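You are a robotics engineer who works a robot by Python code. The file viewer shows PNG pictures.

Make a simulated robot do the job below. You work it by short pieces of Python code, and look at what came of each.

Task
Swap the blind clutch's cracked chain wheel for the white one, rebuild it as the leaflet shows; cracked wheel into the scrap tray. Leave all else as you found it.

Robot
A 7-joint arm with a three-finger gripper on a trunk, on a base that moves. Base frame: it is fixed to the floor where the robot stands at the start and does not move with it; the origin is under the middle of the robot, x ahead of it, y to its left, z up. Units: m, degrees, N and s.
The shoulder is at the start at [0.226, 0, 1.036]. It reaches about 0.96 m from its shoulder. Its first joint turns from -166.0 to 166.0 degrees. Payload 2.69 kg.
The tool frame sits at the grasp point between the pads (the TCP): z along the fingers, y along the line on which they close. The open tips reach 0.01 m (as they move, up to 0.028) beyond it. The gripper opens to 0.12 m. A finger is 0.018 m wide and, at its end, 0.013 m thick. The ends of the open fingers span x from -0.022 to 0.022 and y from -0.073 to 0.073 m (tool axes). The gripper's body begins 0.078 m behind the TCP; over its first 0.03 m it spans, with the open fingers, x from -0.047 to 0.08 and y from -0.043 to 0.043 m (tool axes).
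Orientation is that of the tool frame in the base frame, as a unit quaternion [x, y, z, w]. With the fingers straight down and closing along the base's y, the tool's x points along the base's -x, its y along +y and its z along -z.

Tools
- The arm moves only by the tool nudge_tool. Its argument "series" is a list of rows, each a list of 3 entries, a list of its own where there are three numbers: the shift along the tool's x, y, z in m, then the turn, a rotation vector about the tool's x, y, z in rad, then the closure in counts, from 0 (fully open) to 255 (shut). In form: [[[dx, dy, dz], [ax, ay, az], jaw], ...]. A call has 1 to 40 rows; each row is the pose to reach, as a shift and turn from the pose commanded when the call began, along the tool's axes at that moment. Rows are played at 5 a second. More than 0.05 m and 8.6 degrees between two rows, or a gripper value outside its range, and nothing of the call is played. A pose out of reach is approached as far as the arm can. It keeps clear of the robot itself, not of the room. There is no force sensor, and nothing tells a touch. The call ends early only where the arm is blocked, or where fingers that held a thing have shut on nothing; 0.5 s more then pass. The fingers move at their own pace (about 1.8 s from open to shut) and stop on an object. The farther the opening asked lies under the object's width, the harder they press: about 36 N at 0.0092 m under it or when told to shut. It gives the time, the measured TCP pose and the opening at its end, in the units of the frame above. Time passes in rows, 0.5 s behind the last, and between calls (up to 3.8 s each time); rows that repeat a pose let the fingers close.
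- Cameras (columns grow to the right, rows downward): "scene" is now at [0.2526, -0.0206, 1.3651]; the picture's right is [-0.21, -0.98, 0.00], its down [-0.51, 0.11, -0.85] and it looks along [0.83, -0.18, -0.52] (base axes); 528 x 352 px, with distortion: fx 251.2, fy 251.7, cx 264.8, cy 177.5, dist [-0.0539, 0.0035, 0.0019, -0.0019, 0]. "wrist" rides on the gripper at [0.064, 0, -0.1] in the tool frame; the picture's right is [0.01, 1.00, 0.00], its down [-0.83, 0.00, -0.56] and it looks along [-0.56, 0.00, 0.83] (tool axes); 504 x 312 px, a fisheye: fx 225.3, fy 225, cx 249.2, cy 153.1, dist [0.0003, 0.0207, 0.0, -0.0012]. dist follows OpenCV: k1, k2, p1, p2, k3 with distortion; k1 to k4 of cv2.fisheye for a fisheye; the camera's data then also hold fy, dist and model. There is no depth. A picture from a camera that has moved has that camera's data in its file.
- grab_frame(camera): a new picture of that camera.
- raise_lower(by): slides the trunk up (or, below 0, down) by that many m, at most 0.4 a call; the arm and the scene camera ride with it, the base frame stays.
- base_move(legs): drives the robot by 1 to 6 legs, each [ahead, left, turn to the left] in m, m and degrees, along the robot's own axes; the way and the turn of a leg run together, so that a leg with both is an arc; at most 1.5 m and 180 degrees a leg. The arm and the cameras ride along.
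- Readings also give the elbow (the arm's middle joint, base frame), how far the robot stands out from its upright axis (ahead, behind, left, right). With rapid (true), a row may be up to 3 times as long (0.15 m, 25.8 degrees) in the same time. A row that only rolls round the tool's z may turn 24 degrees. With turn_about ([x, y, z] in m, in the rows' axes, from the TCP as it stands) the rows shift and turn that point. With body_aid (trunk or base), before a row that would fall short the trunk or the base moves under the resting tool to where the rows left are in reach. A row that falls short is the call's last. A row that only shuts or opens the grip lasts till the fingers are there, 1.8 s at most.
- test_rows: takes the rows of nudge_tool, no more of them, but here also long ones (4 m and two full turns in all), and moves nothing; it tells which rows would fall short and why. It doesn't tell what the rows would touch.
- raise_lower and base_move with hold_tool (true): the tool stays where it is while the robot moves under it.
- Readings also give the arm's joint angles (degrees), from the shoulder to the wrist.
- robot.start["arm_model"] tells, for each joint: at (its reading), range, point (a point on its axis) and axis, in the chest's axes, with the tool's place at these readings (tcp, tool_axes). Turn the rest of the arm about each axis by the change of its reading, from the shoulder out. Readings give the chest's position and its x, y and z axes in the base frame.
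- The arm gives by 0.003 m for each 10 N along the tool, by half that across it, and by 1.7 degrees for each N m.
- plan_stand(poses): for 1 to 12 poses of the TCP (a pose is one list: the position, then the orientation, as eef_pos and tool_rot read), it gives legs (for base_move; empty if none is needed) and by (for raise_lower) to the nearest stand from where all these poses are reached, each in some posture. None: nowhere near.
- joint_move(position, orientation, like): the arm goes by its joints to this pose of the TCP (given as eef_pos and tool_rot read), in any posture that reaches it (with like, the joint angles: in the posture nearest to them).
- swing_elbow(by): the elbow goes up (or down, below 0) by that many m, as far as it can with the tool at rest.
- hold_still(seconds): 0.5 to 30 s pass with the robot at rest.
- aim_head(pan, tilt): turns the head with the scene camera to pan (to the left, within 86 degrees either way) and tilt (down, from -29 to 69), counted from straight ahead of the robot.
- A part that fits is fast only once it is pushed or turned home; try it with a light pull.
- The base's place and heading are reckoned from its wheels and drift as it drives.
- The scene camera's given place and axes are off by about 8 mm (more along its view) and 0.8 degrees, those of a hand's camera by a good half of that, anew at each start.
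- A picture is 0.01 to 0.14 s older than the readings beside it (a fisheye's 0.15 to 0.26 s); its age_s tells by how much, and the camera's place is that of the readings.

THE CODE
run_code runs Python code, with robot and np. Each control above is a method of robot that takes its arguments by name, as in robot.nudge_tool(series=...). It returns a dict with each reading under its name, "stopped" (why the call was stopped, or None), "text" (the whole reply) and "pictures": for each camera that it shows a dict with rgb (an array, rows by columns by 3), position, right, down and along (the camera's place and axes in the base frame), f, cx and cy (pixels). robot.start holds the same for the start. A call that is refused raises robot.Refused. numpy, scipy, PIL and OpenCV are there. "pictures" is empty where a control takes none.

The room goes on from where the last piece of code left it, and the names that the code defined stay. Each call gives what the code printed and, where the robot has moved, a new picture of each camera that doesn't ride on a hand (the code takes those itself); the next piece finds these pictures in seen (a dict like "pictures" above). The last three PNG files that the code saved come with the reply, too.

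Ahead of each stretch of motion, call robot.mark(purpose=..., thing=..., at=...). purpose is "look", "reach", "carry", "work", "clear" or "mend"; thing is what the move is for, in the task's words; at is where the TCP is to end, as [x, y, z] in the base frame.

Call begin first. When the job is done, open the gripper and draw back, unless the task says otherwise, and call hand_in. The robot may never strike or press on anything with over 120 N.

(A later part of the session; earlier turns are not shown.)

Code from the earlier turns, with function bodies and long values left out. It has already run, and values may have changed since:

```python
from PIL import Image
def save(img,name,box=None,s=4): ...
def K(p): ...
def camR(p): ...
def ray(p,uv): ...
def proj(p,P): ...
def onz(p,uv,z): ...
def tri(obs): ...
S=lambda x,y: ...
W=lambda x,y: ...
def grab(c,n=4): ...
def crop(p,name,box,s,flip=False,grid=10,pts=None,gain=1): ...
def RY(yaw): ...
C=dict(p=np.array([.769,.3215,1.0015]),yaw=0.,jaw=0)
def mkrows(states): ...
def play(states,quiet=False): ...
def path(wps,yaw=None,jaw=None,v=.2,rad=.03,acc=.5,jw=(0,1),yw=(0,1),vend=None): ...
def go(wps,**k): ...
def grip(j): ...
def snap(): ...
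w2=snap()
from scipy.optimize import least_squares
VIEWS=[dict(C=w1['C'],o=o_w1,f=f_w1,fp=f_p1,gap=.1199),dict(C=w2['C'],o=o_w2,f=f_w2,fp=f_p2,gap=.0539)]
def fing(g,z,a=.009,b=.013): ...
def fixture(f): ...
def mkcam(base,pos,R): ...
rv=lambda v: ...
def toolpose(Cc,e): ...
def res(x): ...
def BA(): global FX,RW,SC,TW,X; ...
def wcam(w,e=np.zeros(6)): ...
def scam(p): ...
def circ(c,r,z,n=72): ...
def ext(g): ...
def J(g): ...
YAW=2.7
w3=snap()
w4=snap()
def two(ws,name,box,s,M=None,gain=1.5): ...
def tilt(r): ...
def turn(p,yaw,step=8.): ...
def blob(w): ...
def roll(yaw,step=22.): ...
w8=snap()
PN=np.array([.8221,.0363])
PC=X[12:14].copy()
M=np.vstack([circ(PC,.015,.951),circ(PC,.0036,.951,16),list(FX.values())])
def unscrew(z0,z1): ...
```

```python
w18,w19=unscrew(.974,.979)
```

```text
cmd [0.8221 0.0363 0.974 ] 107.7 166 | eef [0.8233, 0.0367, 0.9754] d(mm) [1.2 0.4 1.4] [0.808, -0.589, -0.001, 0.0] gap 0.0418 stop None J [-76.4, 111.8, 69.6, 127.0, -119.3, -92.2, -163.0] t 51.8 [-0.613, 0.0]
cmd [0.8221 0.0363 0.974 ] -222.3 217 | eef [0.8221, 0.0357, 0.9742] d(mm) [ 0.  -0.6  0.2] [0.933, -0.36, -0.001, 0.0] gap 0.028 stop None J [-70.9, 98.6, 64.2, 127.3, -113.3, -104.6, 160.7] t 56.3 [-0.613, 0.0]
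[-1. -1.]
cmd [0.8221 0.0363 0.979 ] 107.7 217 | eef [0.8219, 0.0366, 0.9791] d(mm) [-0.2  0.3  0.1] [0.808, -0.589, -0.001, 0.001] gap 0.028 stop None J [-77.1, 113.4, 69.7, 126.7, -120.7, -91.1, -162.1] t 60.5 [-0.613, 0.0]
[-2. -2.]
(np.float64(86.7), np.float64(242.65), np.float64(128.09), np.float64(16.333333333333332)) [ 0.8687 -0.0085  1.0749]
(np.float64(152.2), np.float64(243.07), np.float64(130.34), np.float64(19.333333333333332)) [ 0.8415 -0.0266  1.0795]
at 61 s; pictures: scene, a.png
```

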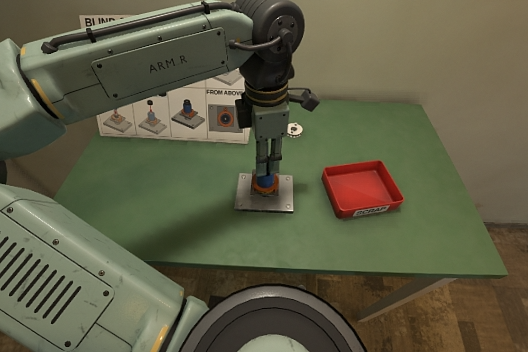

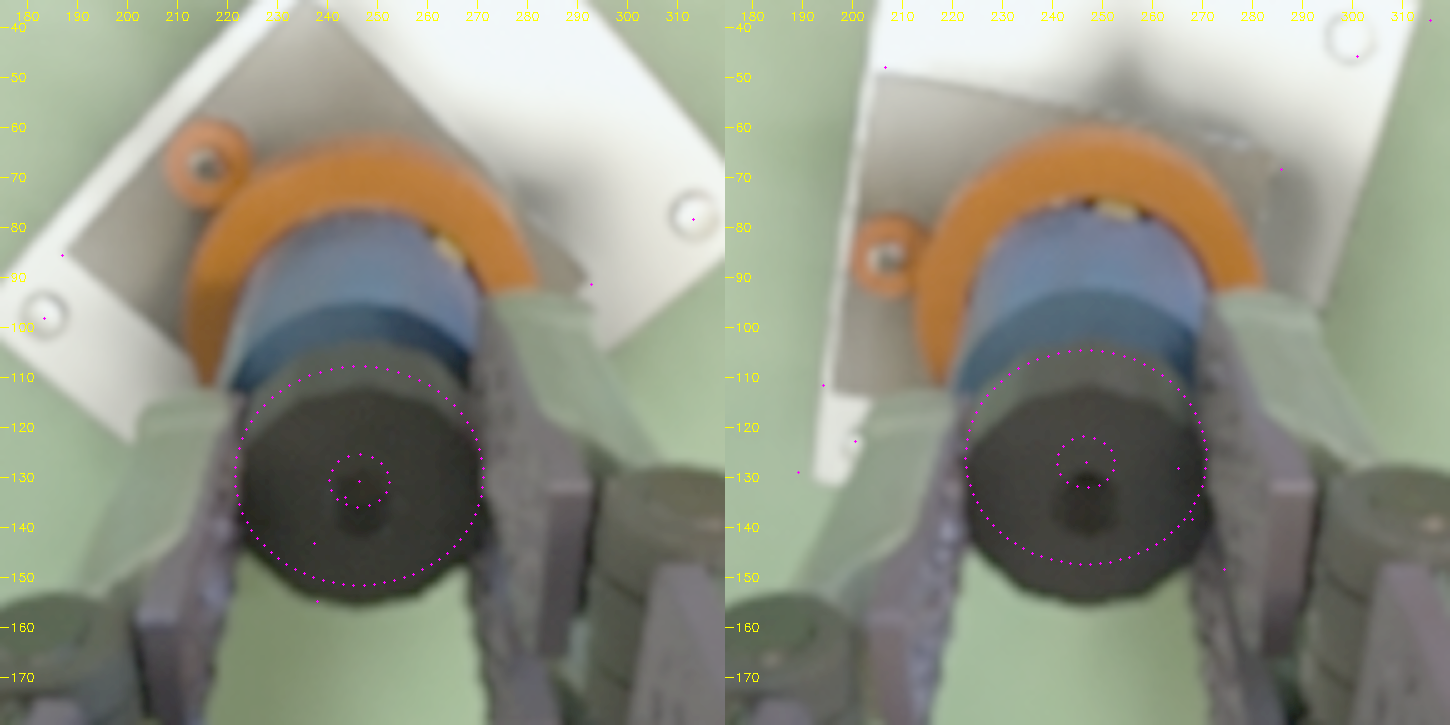

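```python
robot.mark(purpose='carry',thing='black cap',at=[*PN,.995])
r=go([[*PN,.995]],v=.03);print(tilt(r))
w20=snap();p20=grab('scene')
def incam(w): return mkcam(w,TW,RW)   # camera in the tool frame
def tcirc(x,y,r,z,n=72): return circ((x,y),r,z,n)
T=np.vstack([tcirc(.0005,0,.015,.0168),tcirc(.0005,0,.015,.0298)])
a=crop(w20,None,(175,35,320,180),6,gain=2,pts=proj(incam(w20),T))
T=np.vstack([tcirc(-.0003,0.0004,.015,.0163),tcirc(-.0003,0.0004,.015,.0293)])
b=crop(w4,None,(205,35,290,180),6,gain=2,pts=proj(incam(w4),T))
Image.fromarray(np.hstack([a,b])).save('a.png')
crop(p20,'b.png',(225,130,315,220),9,gain=1.4);
```

```text
cmd [0.8221 0.0363 0.995 ] 107.7 217 | eef [0.8213, 0.0362, 0.9965] d(mm) [-0.8 -0.1  1.5] [0.807, -0.59, 0.0, 0.001] gap 0.028 stop None J [-77.2, 114.1, 67.6, 125.2, -122.5, -92.8, -161.4] t 61.8 [-0.613, 0.0]
[1. 0.]
at 62 s; pictures: scene, a.png, b.png
```

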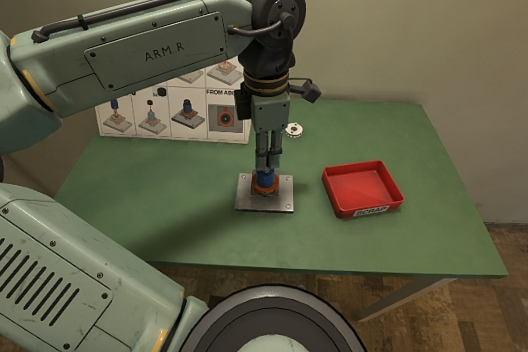

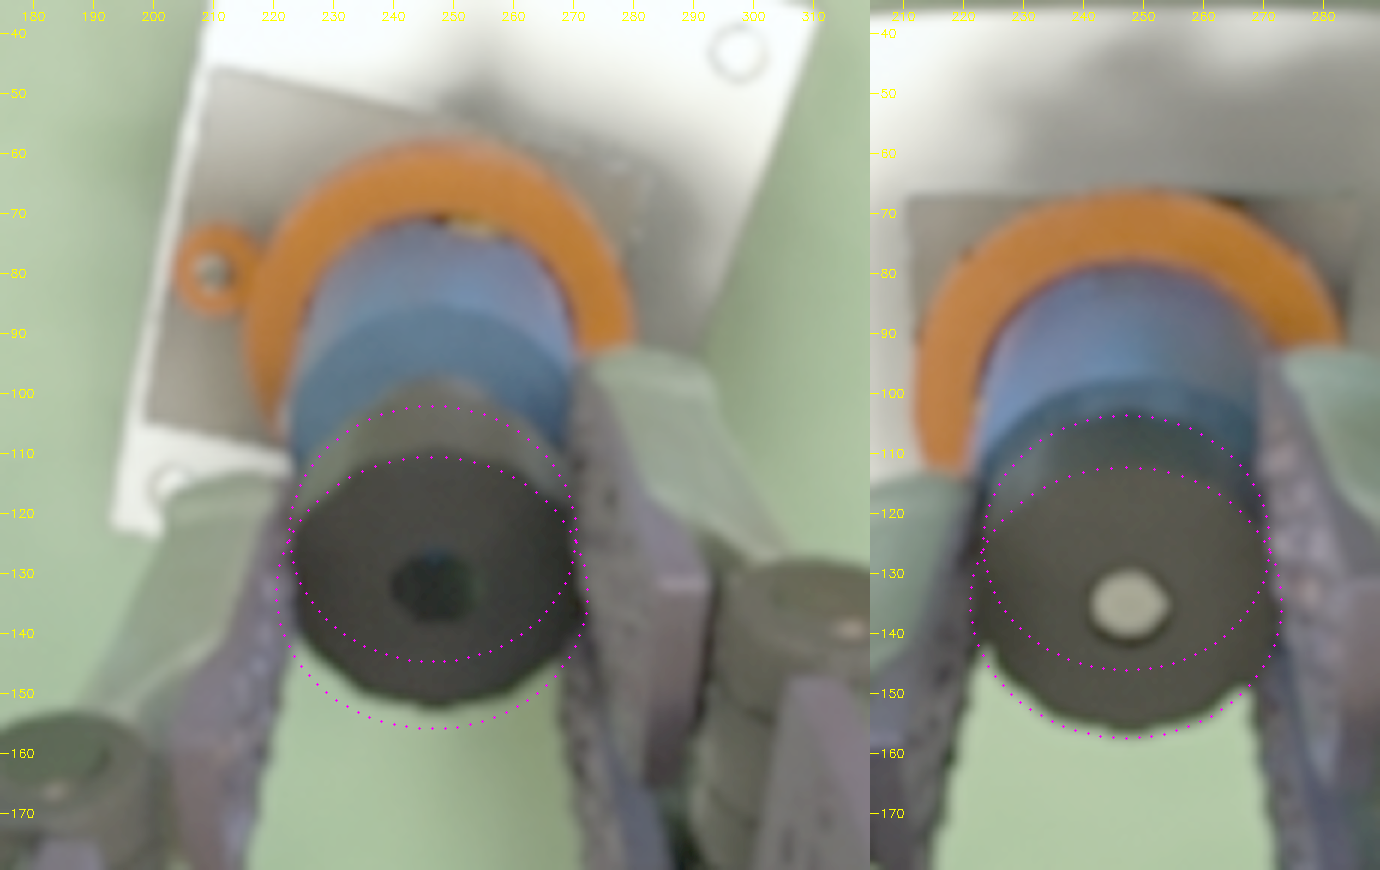

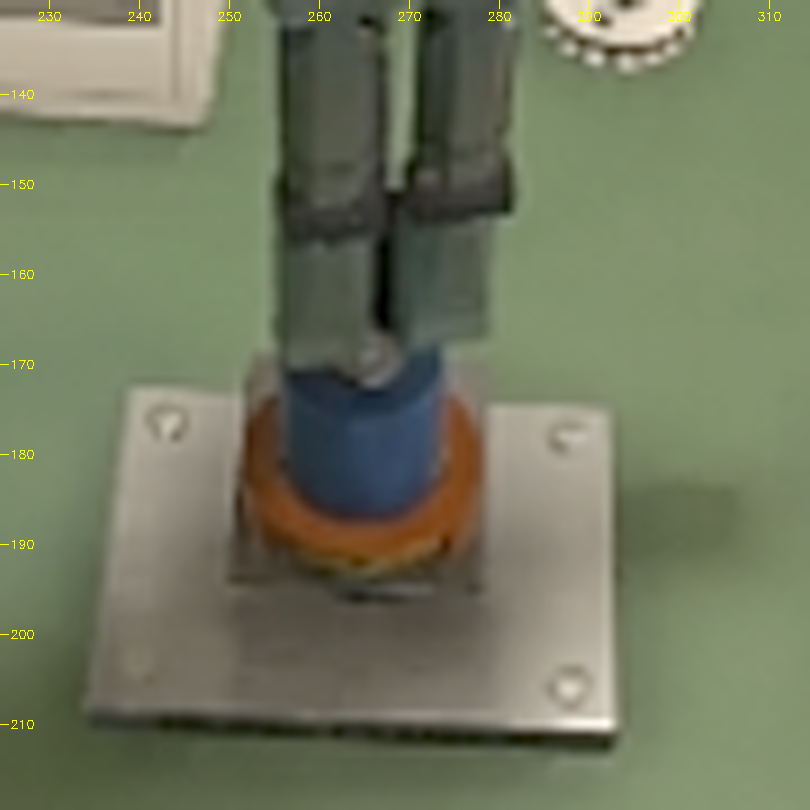

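```python
two([w19,w20],'a.png',(212,88,282,165),11,None,gain=2)
c=wcam(w20);print(proj(c,[[*PC,.951],[*PC,.938]]),proj(c,circ(PC,.008,.938,8)))
ic=incam(w20)
for x,z in((.0005,.0168),(.0005,.019),(.0005,.0205),(.002,.0168)):
    print(x,z,proj(ic,[[x+.0147,0,z+.013],[x+.0147,0,z],[x,0,z],[x-.0147,0,z]])[:,1])
```

```text
[[246.8464 116.3707]
 [246.9473 109.0674]] [[236.522  106.0441]
 [237.3833 113.6097]
 [243.7128 118.3849]
 [251.8468 117.7816]
 [257.2425 112.118 ]
 [256.706  104.5   ]
 [250.3199  99.4196]
 [241.8609 100.0755]]
0.0005 0.0168 [102.6968 111.2216 134.6126 155.5715]
0.0005 0.019 [101.402  109.6644 132.782  153.5613]
0.0005 0.0205 [100.5411 108.6311 131.5641 152.2205]
0.002 0.0168 [100.3659 108.7013 132.3367 153.5439]
at 62 s; pictures: a.png
```

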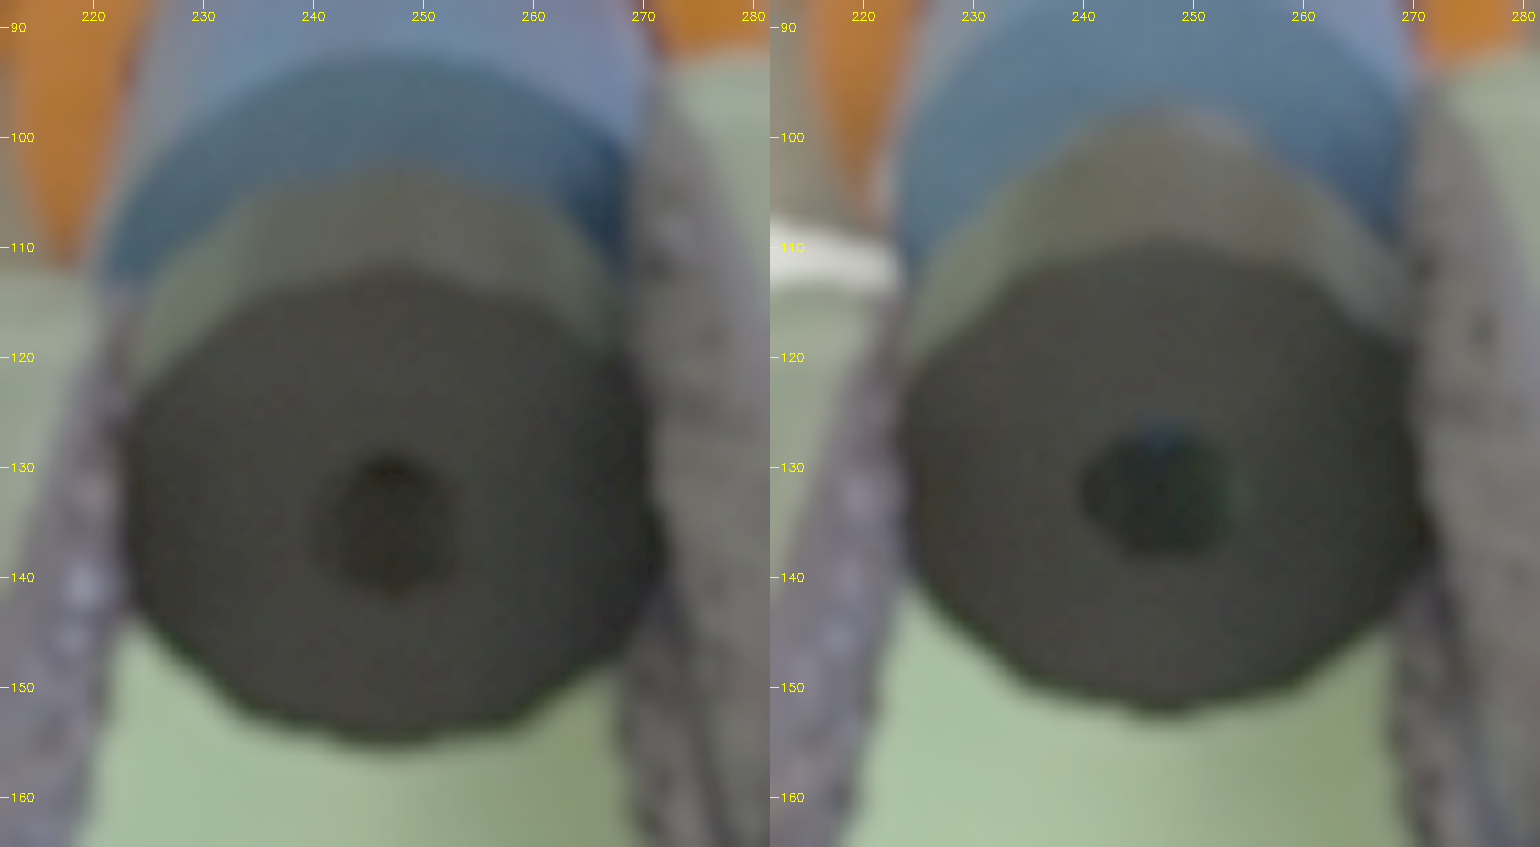

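```python
CAP=np.array([.80,.265])
def settle(st): # ease the last step so the hand is at rest for the next picture
    p,y,j=st[-1];q,yq,_=st[-2] if len(st)>1 else (C['p'],C['yaw'],0)
    return st[:-1]+[(p+(q-p)*.15,y+(yq-y)*.15,j),st[-1]]
def go(wps,test=True,**k):
    st=settle(path(wps,**k))
    if test:
        t=robot.test_rows(series=mkrows(st))['text']
        if 'every row is in reach' not in t: print(t);raise RuntimeError('not in reach')
    r=play(st);print('tilt',tilt(r));return r
robot.mark(purpose='carry',thing='black cap',at=[*CAP,.8815])
go([[.818,.07,1.003],[*CAP,.99],[*CAP,.8815]],yaw=YAW,yw=(0,.85),rad=[.03,.08],vend=(.008,.03))
w21=snap();p21=grab('scene')
T=np.vstack([tcirc(.0005,0,.015,.0197),tcirc(.0005,0,.015,.0327)])
crop(w21,'a.png',(175,65,320,180),7,gain=1.6,pts=proj(incam(w20),T))
crop(w21,'b.png',(0,70,140,250),6,gain=1.3,flip=True);
```

```text
cmd [0.8    0.265  0.8815] 2.7 217 | eef [0.7999, 0.2645, 0.8824] d(mm) [-0.1 -0.5  0.9] [-0.023, 1.0, -0.001, -0.003] gap 0.028 stop None J [-100.6, 97.7, 81.6, 119.8, -101.0, -93.6, -22.9] t 66.7 [-0.613, 0.0]
tilt [0. 0.]
at 67 s; pictures: scene, a.png, b.png
```

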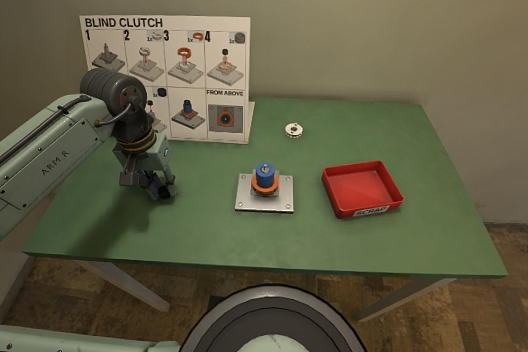

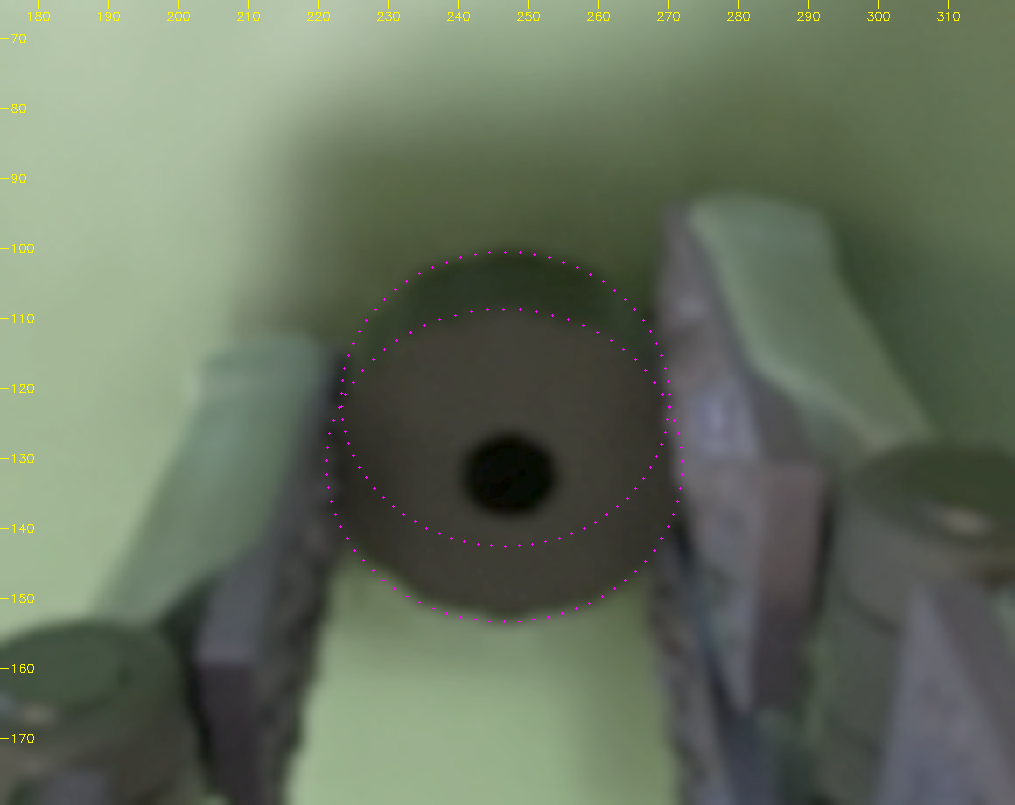

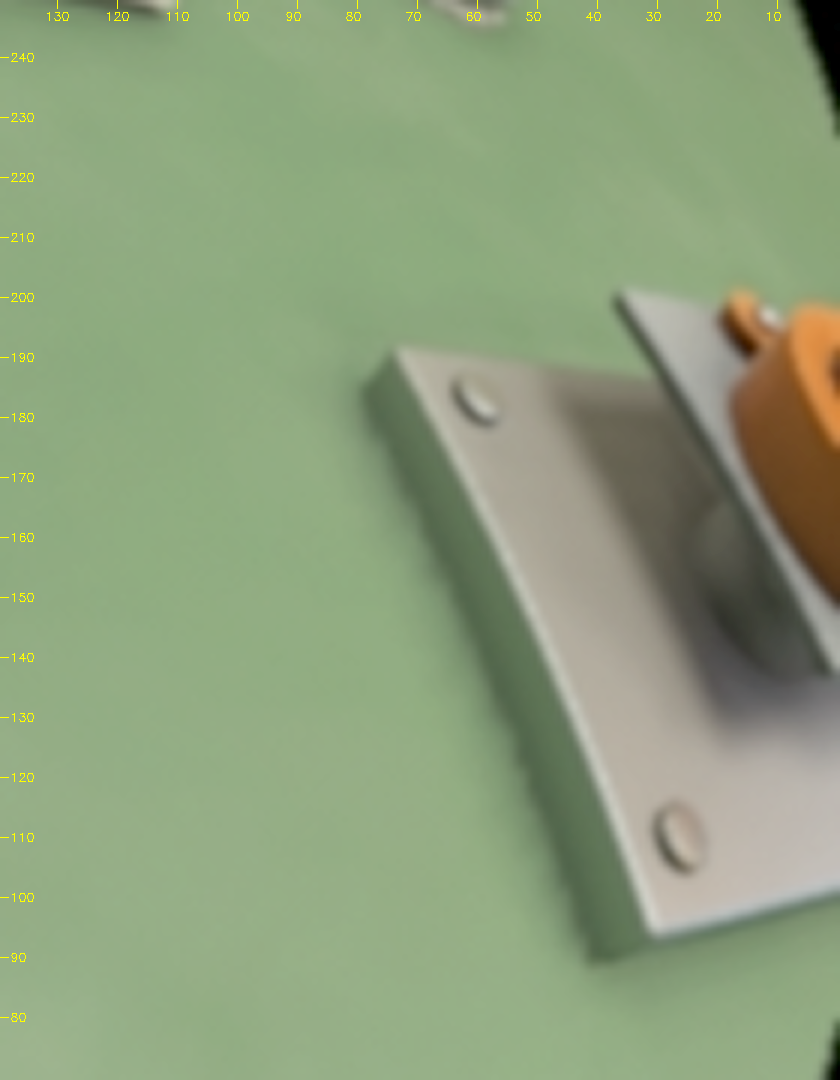

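```python
robot.mark(purpose='clear',thing='black cap',at=[*CAP,.8815])
r=grip(J(.052));w22=snap();print(tilt(r))
VIEWS[5:]=[dict(C=w22['C'],gap=.052,o=dict(pBL=(73,191.7),pFL=(30.5,93.2),sBL=(60,183.2),sFL=(26.3,110),bBL=(36,201.5)))]
BA();c=wcam(w21,X[61:67])
for k,uv in(('pBL',(79,184.5)),('pFL',(41.5,88.7))):
    zs=np.arange(.83,.86,.0002);e=[np.linalg.norm(proj(c,[*FX[k][:2],z])[0]-uv) for z in zs];print(k,zs[np.argmin(e)],min(e))
crop(w22,'a.png',(175,65,320,180),7,gain=1.6,pts=proj(incam(w20),T))
PC=X[12:14].copy()
crop(p21,'b.png',(240,150,290,205),18,gain=1.4,pts=proj(SC,np.vstack([circ(PC,.019,.937),circ(PC,.008,.938,24),circ(PC,.003,.951,12)])));
```

```text
cmd [0.8    0.265  0.8815] 2.7 144 | eef [0.7999, 0.2644, 0.8822] d(mm) [-0.1 -0.6  0.7] [-0.023, 1.0, -0.001, -0.003] gap 0.0522 stop None J [-100.5, 97.7, 81.6, 119.9, -101.0, -93.6, -22.9] t 67.7 [-0.613, 0.0]
[0. 0.]
rms 0.5680230122522042 max 1.7099708843283423
wrist [ 0.      0.001   0.0032 -0.0039 -0.0033 -0.0003] [0.0003 0.0003 0.0007 0.0017 0.0023 0.0017]
scene [ 0.0047  0.0013  0.0029 -0.0077  0.0098  0.0103]
fix [0.822  0.0366 0.046  0.8587 0.0495 0.0643 0.0379 0.0529 0.8602 0.8826
 0.0262 0.0436 0.0307 0.9509] 
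sd [0.0004 0.0004 0.0022 0.0009 0.0002 0.0002 0.0001 0.0002 0.0009 0.0009
 0.0002 0.0002 0.0001 0.0008]
[[ 0.0004 -0.0003  0.      0.0012 -0.0012 -0.0008  0.0099]
 [-0.0005  0.     -0.0004 -0.0012  0.0006  0.0008  0.027 ]
 [-0.0006 -0.0002  0.001   0.0012  0.0038 -0.0017  0.027 ]
 [ 0.0004  0.0003 -0.0003  0.0012 -0.0009 -0.0005  0.027 ]
 [ 0.0007  0.0002 -0.0007  0.0015  0.0013  0.0018  0.027 ]
 [-0.0005 -0.      0.0003 -0.0007  0.0015 -0.0004  0.027 ]]
pBL 0.847799999999998 0.2547482268269934
pFL 0.8461999999999982 0.9980764303194762
at 68 s; pictures: scene, a.png, b.png
```

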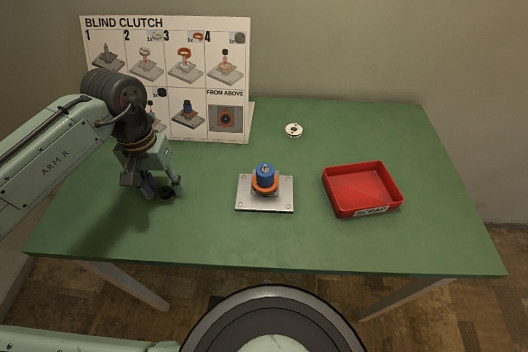

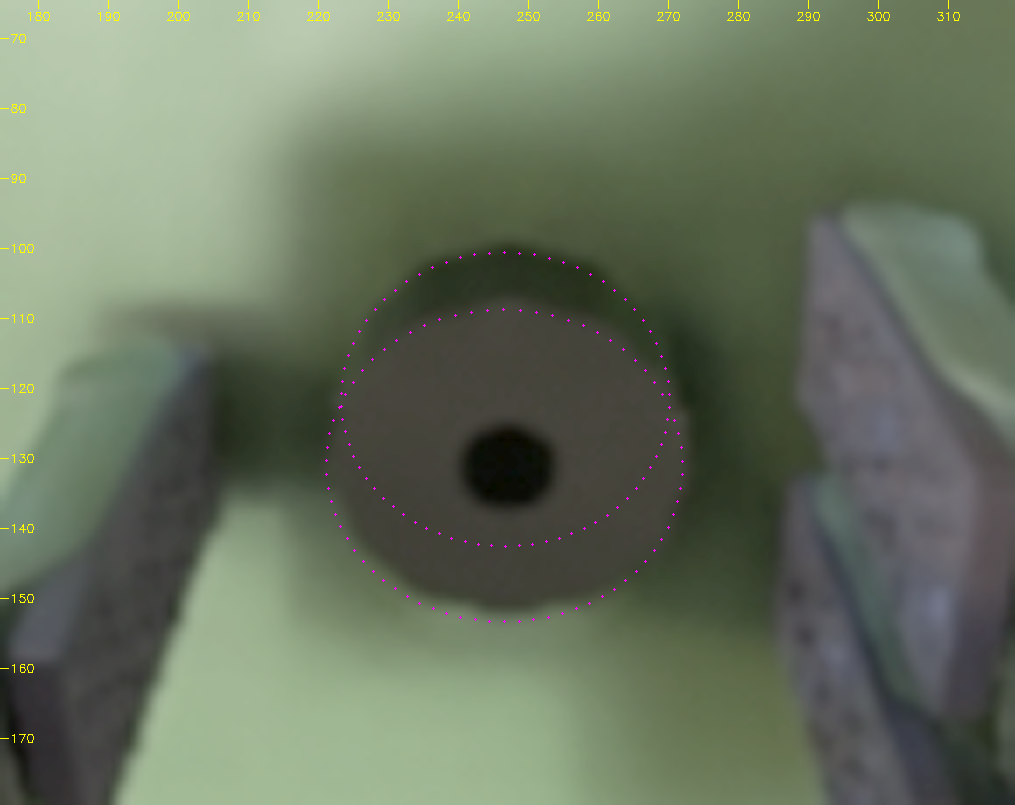

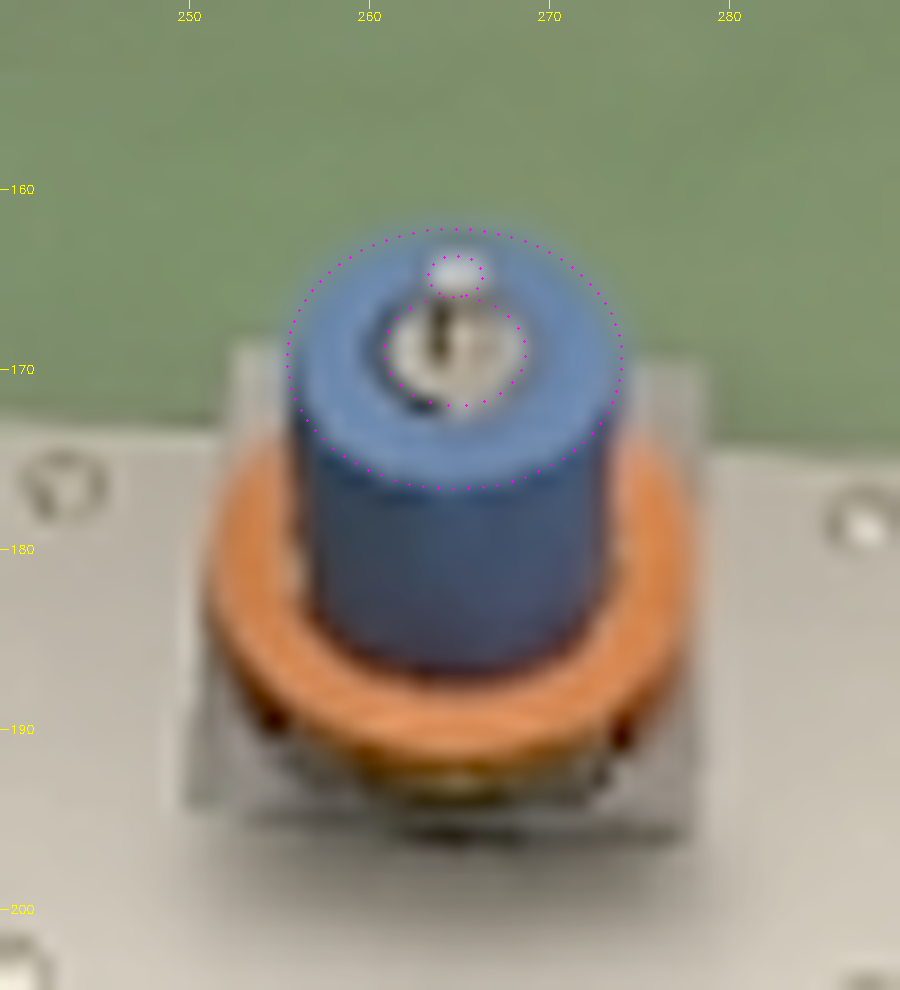

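```python
ZT=.8472
PG=np.array([.8224,.0365])
robot.mark(purpose='reach',thing='blue sleeve',at=[*PG,.945])
go([[*CAP,1.0],[*PG,1.005],[*PG,.945]],jaw=J(.056),rad=[.09,.025],vend=(.015,.06))
w23=snap();c=wcam(w23)
FM=np.array(list(FX.values()))
M=np.vstack([circ(PC,.019,.937),circ(PC,.008,.938,24),circ(PC,.003,.951,12),FM])
crop(c,'a.png',(165,45,335,190),7,pts=proj(c,M),gain=1.5);
```

```text
cmd [0.8224 0.0365 0.945 ] 2.7 136 | eef [0.8222, 0.0374, 0.9456] d(mm) [-0.2  0.9  0.6] [-0.023, 1.0, -0.001, -0.003] gap 0.0557 stop None J [-75.2, 106.6, 72.0, 129.3, -114.4, -92.9, -60.1] t 70.7 [-0.613, 0.0]
tilt [0. 0.]
at 71 s; pictures: scene, a.png
```

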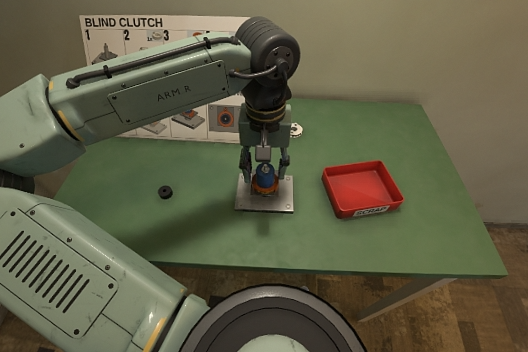

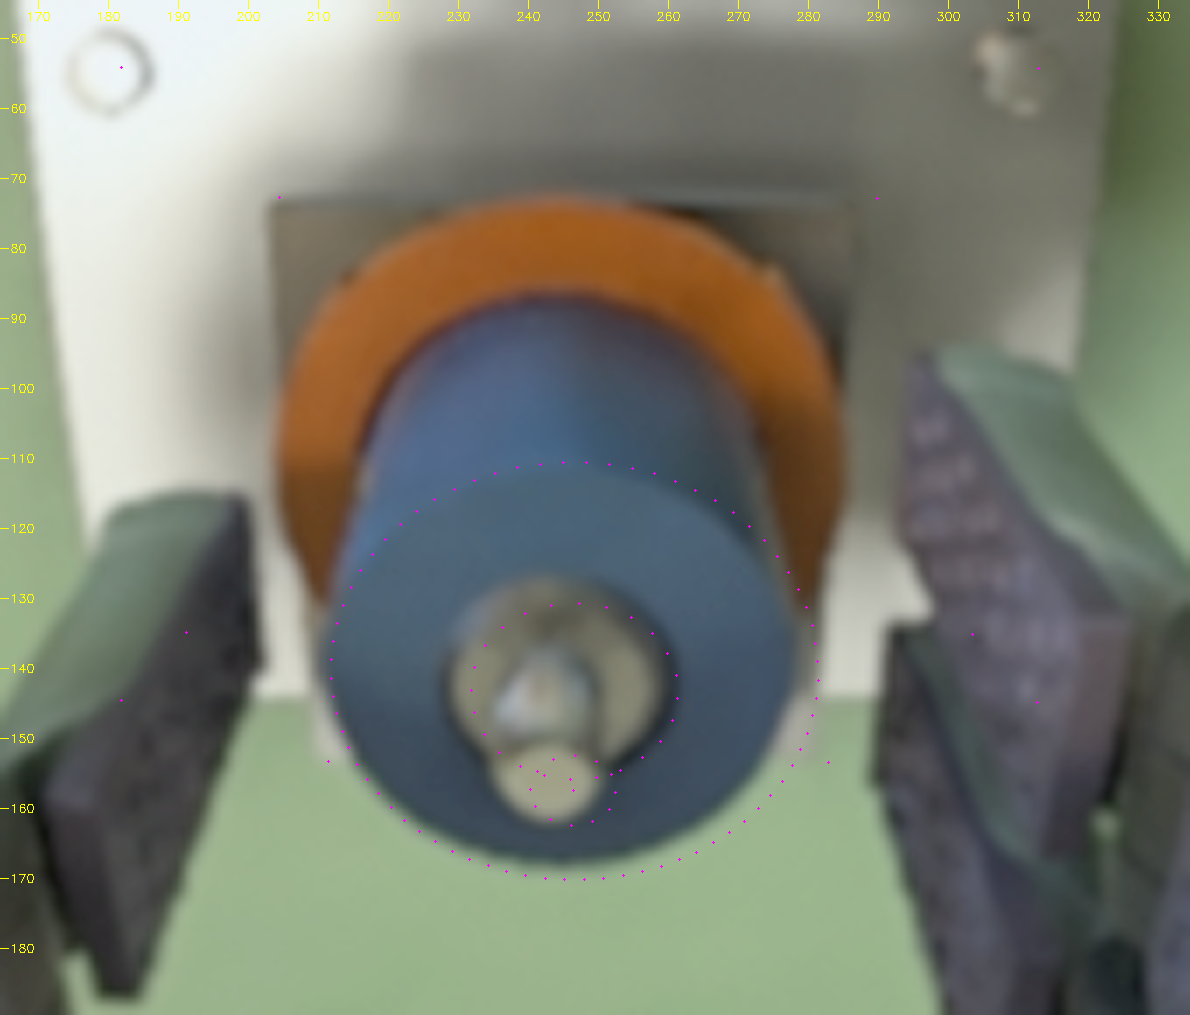

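```python
from scipy.ndimage import map_coordinates
def edgefit(w,mask=None,verbose=True,draw=None,zsig=.001):
    img=w['rgb'].astype(float);g=img.mean(2);gr=(img[...,1]-(img[...,0]+img[...,2])/2)/(g+15)
    E=[]
    for a,b,kind in(('pFL','pFR',0),('pFR','pBR',0),('pBR','pBL',0),('pBL','pFL',0),('bFL','bFR',1),('bFR','bBR',1),('bBR','bBL',1),('bBL','bFL',1)):
        A,B=FX[a],FX[b];d=(B-A)/np.linalg.norm(B-A);n=np.array([d[1],-d[0],0])
        for t in np.linspace(.04,.96,40 if kind==0 else 25):E.append((A+(B-A)*t,d,n,kind))
    P=np.array([e[0] for e in E]);D=np.array([e[1] for e in E]);N=np.array([e[2] for e in E]);kind=np.array([e[3] for e in E])
    e=np.zeros(6)
    for rng in(6,3,2):
        c=wcam(w,e);uv=proj(c,P);t=proj(c,P+D*1e-3)-uv;t/=np.linalg.norm(t,axis=1)[:,None];n=np.c_[t[:,1],-t[:,0]]
        n*=np.sign(((proj(c,P+N*1e-3)-uv)*n).sum(1))[:,None]
        s=np.arange(-rng,rng+.01,.1);S=uv[:,None]+n[:,None]*s[None,:,None]
        def smp(im,off): Q=S+n[:,None]*off;return map_coordinates(im,[Q[...,1],Q[...,0]],order=3,mode='nearest')
        G=np.sqrt(sum((smp(img[...,k],.8)-smp(img[...,k],-.8))**2 for k in range(3)))
        i=G.argmax(1);ar=np.arange(len(i));Q=S[ar,i]
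        ok=(i>0)&(i<len(s)-1)&(G[ar,i]>14)&(uv[:,0]>4)&(uv[:,0]<500)&(uv[:,1]>4)
        gi,go_=smp(gr,-2.5)[ar,i],smp(gr,2.5)[ar,i];rb=(img[...,0]-img[...,2])/(g+15);ri,ro=smp(rb,-2.5)[ar,i],smp(rb,2.5)[ar,i]
        ok&=(gi>-.01)&(gi<.13)&(ri>-.08)&(ri<.4)&np.where(kind==0,go_>.14,(ro>-.08)&(ro<.45))
        f=lambda e:np.r_[((proj(wcam(w,e),P[ok])-Q[ok])*n[ok]).sum(1)/.3,e[:2]/.005,e[2]/zsig*3,e[3:5]/.0007,e[5]/.03]
        sol=least_squares(f,e,loss='cauchy',x_scale=.001);e=sol.x
    if verbose:print('hand error mm',np.round(e[:3]*1e3,2),'deg',np.round(np.degrees(e[3:]),2),'n',ok.sum(),'med px',round(np.median(np.abs(sol.fun[:-6]))*.3,2))
    if draw:crop(w,draw,(140,15,360,200),6,pts=Q[ok],gain=1.3)
    return e
for w in(w2,w3,w8,w23): e=edgefit(w,draw='a.png');print(proj(wcam(w,e),FX['tip']))
```

```text
hand error mm [-0.85 -0.12  0.94] deg [-0.   -0.01  0.02] n 161 med px 0.1
[[249.1625 105.6991]]
hand error mm [-1.36 -0.24  2.44] deg [-0.01 -0.01 -0.21] n 141 med px 0.11
[[246.8389 134.5639]]
hand error mm [0.61 1.97 0.28] deg [-0.75 -0.   -0.09] n 125 med px 0.14
[[249.2578 133.2781]]
hand error mm [-1.44  1.69  2.03] deg [-0.01 -0.02  0.26] n 119 med px 0.2
[[242.9567 157.2582]]
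at 71 s; pictures: a.png
```

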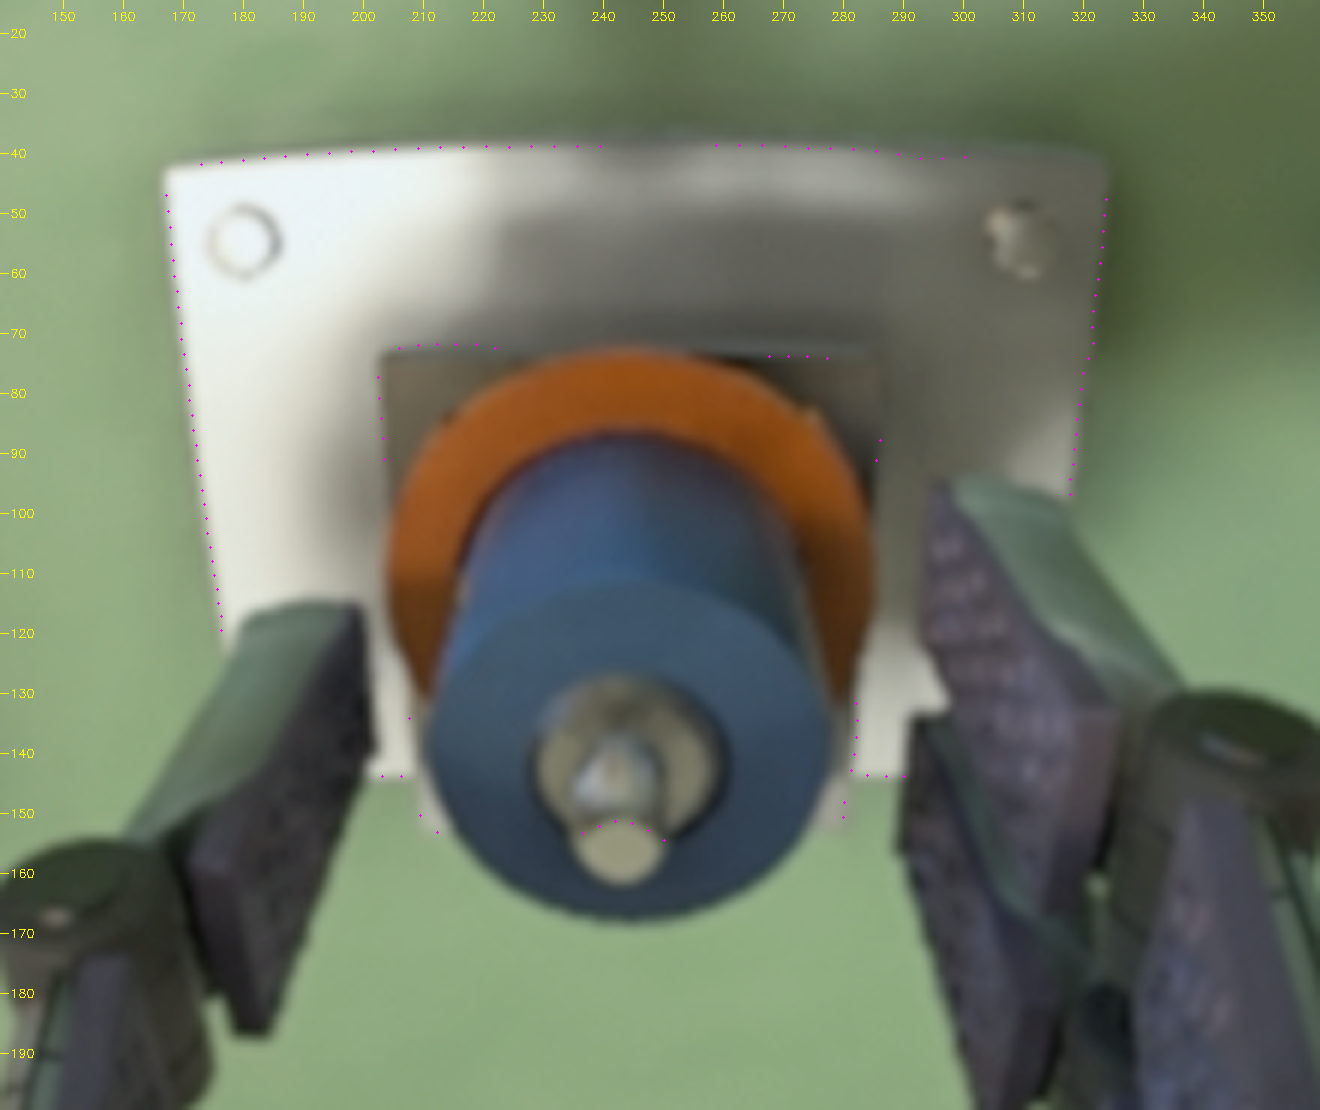

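```python
import inspect
def edgefit(w,verbose=True,draw=None,zsig=.001,e0=None):
    img=w['rgb'].astype(float);g=img.mean(2);gr=(img[...,1]-(img[...,0]+img[...,2])/2)/(g+15);rb=(img[...,0]-img[...,2])/(g+15)
    E=[]
    for a,b,kind in(('pFL','pFR',0),('pFR','pBR',0),('pBR','pBL',0),('pBL','pFL',0),('bFL','bFR',1),('bFR','bBR',1),('bBR','bBL',1),('bBL','bFL',1)):
        A,B=FX[a],FX[b];d=(B-A)/np.linalg.norm(B-A);n=np.array([d[1],-d[0],0])
        for t in np.linspace(.04,.96,40 if kind==0 else 25):E.append((A+(B-A)*t-n*.0002*(kind==0),d,n,kind))
    P=np.array([e[0] for e in E]);D=np.array([e[1] for e in E]);N=np.array([e[2] for e in E]);kind=np.array([e[3] for e in E])
    e=np.zeros(6) if e0 is None else np.array(e0,float)
    for rng in(6,3,2):
        c=wcam(w,e);uv=proj(c,P);t=proj(c,P+D*1e-3)-uv;t/=np.linalg.norm(t,axis=1)[:,None];n=np.c_[t[:,1],-t[:,0]]
        n*=np.sign(((proj(c,P+N*1e-3)-uv)*n).sum(1))[:,None]
        s=np.arange(-rng,rng+.01,.1);S=uv[:,None]+n[:,None]*s[None,:,None]
        def smp(im,off): Q=S+n[:,None]*off;return map_coordinates(im,[Q[...,1],Q[...,0]],order=3,mode='nearest')
        G=np.sqrt(sum((smp(img[...,k],.8)-smp(img[...,k],-.8))**2 for k in range(3)))
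        i=G.argmax(1);ar=np.arange(len(i));Q=S[ar,i]
        ok=(i>0)&(i<len(s)-1)&(G[ar,i]>14)&(uv[:,0]>4)&(uv[:,0]<500)&(uv[:,1]>4)
        gi,go_=smp(gr,-2.5)[ar,i],smp(gr,2.5)[ar,i];ri,ro=smp(rb,-2.5)[ar,i],smp(rb,2.5)[ar,i]
        ok&=(gi>-.01)&(gi<.13)&(ri>-.08)&(ri<.4)&np.where(kind==0,go_>.14,(ro>-.08)&(ro<.45))
        def f(e):
            r=((proj(wcam(w,e),P[ok])-Q[ok])*n[ok]).sum(1)/.3
            return np.r_[np.sign(r)*np.sqrt(np.log1p(r*r))*.4,e[:2]/.005,(e[2]-(0 if e0 is None else e0[2]))/zsig,e[3:5]/.002,e[5]/.03]
        e=least_squares(f,e,x_scale=.001).x
    if verbose:print('hand error mm',np.round(e[:3]*1e3,2),'deg',np.round(np.degrees(e[3:]),2),'n',ok.sum(),'-> at',w['C']['p']+e[:3])
    if draw:crop(w,draw,(140,15,360,200),6,pts=Q[ok],gain=1.3)
    return e
for w in(w2,w3,w8,w23): e=edgefit(w);print(proj(wcam(w,e),FX['tip']))
PS=np.array([.8226,.0352])
robot.mark(purpose='reach',thing='blue sleeve',at=[*PS,.945])
r=play([(np.array([*PS,.945]),YAW,J(.031))]*2);print(tilt(r))
w24=snap();e=edgefit(w24);c=wcam(w24,e)
crop(c,'a.png',(165,45,335,190),7,pts=proj(c,M),gain=1.5);
```

```text
hand error mm [-0.62 -0.12  0.13] deg [-0.   -0.01  0.01] n 161 -> at [0.8194 0.0349 1.0201]
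[[249.1625 105.8171]]
hand error mm [-1.09 -0.26  1.47] deg [-0.02 -0.01 -0.22] n 141 -> at [0.8216 0.0364 0.969 ]
[[246.8908 134.9626]]
hand error mm [ 0.57  0.76 -0.07] deg [-0.02 -0.   -0.12] n 124 -> at [0.8233 0.0369 0.9684]
[[248.6759 134.972 ]]
hand error mm [-1.18  1.71  1.35] deg [-0.02 -0.02  0.26] n 116 -> at [0.8212 0.0382 0.9464]
[[242.8935 157.5974]]
cmd [0.8226 0.0352 0.945 ] 2.7 189 | eef [0.8223, 0.0345, 0.9453] d(mm) [-0.3 -0.7  0.3] [-0.023, 1.0, -0.001, -0.002] gap 0.0383 stop None J [-74.9, 106.7, 72.0, 129.3, -114.4, -92.8, -60.4] t 71.4 [-0.613, 0.0]
[0. 0.]
hand error mm [-1.13  1.75  0.35] deg [-0.02  0.   -0.09] n 129 -> at [0.8215 0.037  0.9454]
at 71 s; pictures: scene, a.png
```

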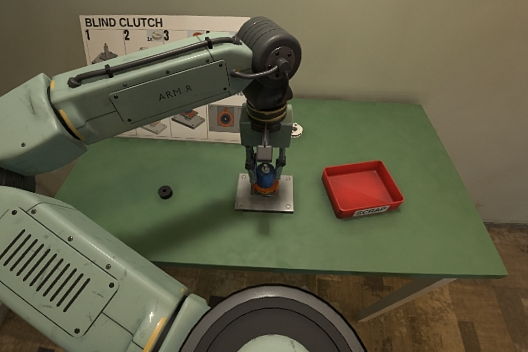

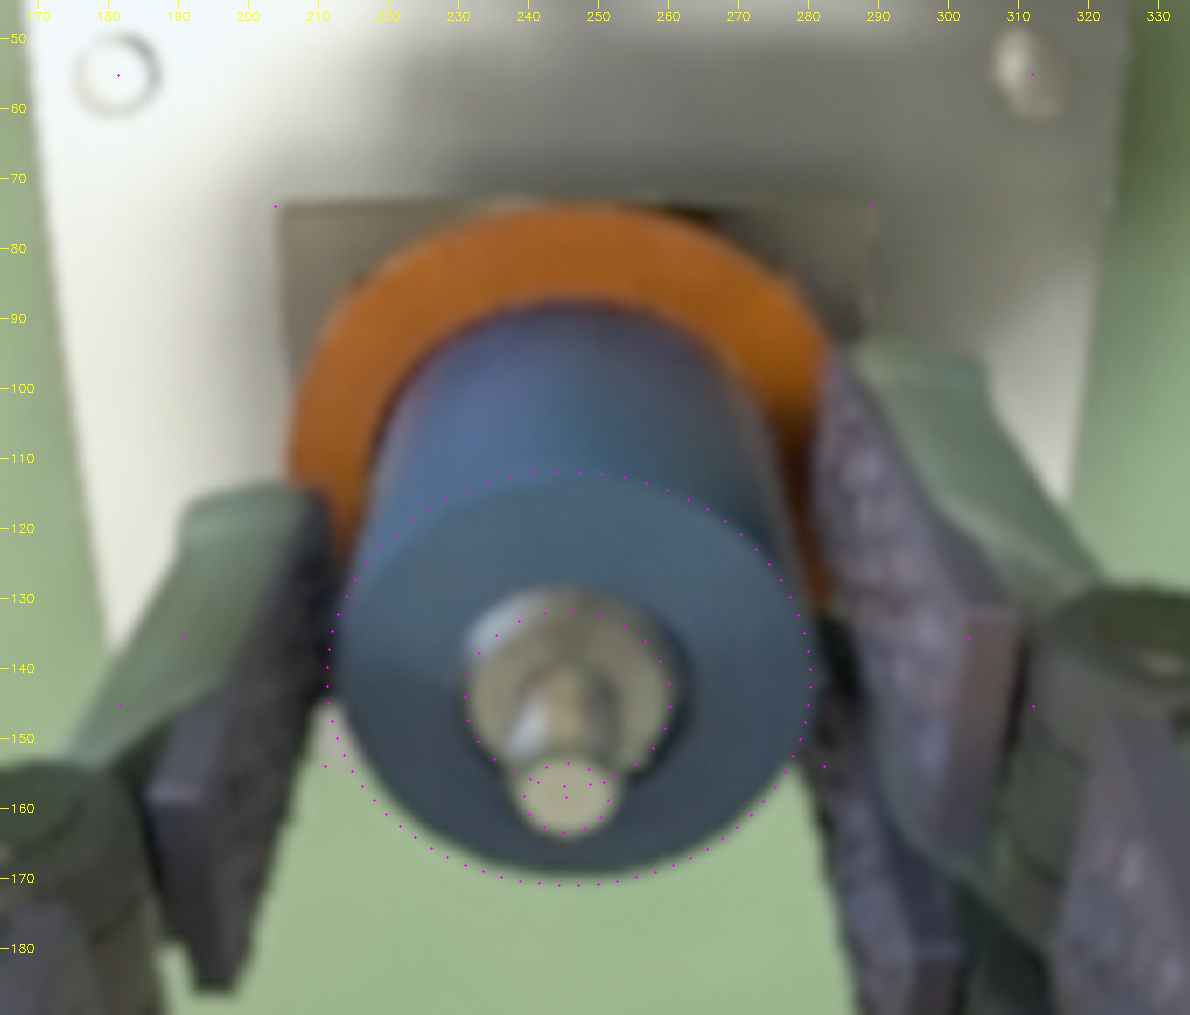

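```python
robot.mark(purpose='carry',thing='blue sleeve',at=[*PS,1.02])
st=[(C['p'],YAW,C['jaw'])]+settle(path([[*PS,1.02]],v=.05,acc=.1))
r=play(st);print(tilt(r))
w25=snap();p25=grab('scene');e=edgefit(w25);c=wcam(w25,e)
crop(c,'a.png',(165,25,335,190),6,gain=1.5)
crop(p25,'b.png',(225,120,315,220),10,gain=1.4);
```

```text
cmd [0.8226 0.0352 1.02  ] 2.7 189 | eef [0.8223, 0.0352, 1.0198] d(mm) [-0.3  0.  -0.2] [-0.023, 1.0, -0.001, -0.003] gap 0.0383 stop None J [-74.7, 111.2, 63.4, 122.6, -122.6, -99.2, -58.4] t 74.3 [-0.613, 0.0]
[1. 0.]
hand error mm [-1.01  1.74 -0.3 ] deg [ 0.   -0.01 -0.13] n 136 -> at [0.8216 0.0369 1.0197]
at 74 s; pictures: scene, a.png, b.png
```

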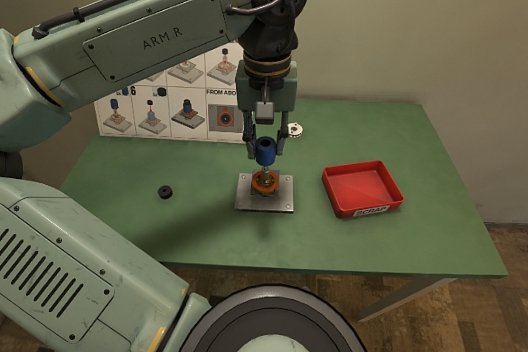

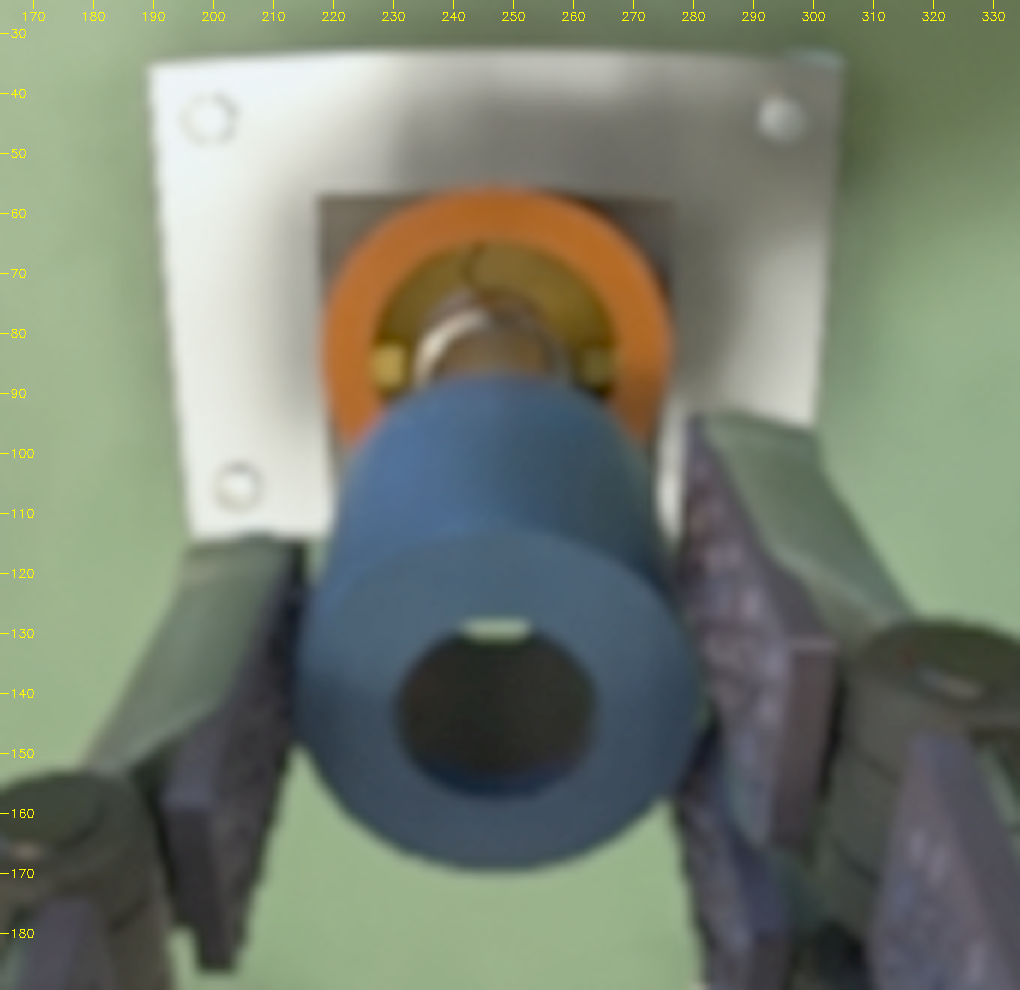

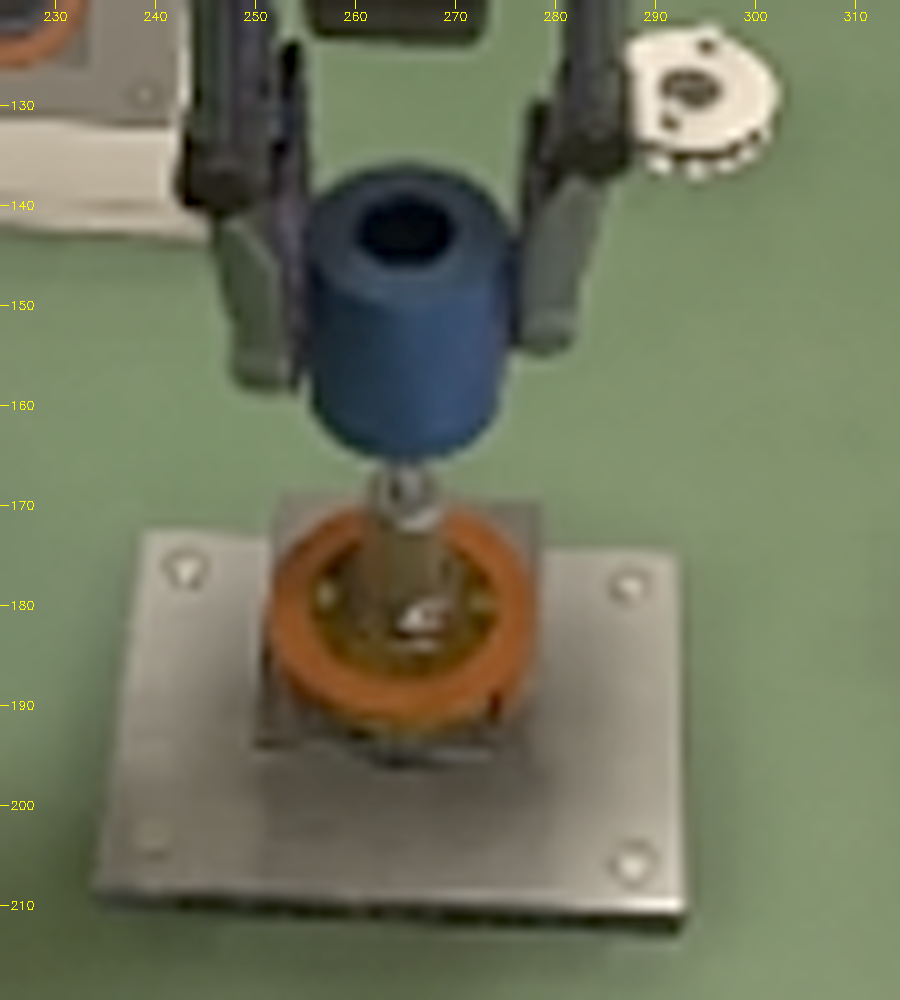

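```python
ic=incam(w25)
def t2w(w,T,e=np.zeros(6)): P,R=toolpose(w['C'],e);return np.array(T)@R.T+P
e25=e
T=np.vstack([tcirc(0,0,.019,.0095),tcirc(0,0,.0092,.0095,36),tcirc(0,0,.019,.051)])
crop(w25,'a.png',(200,55,295,180),8,gain=1.5,pts=proj(ic,T))
crop(p25,'b.png',(245,130,290,200),14,gain=1.4,pts=proj(SC,t2w(w25,T,e)));
```

```text
at 74 s; pictures: a.png, b.png
```

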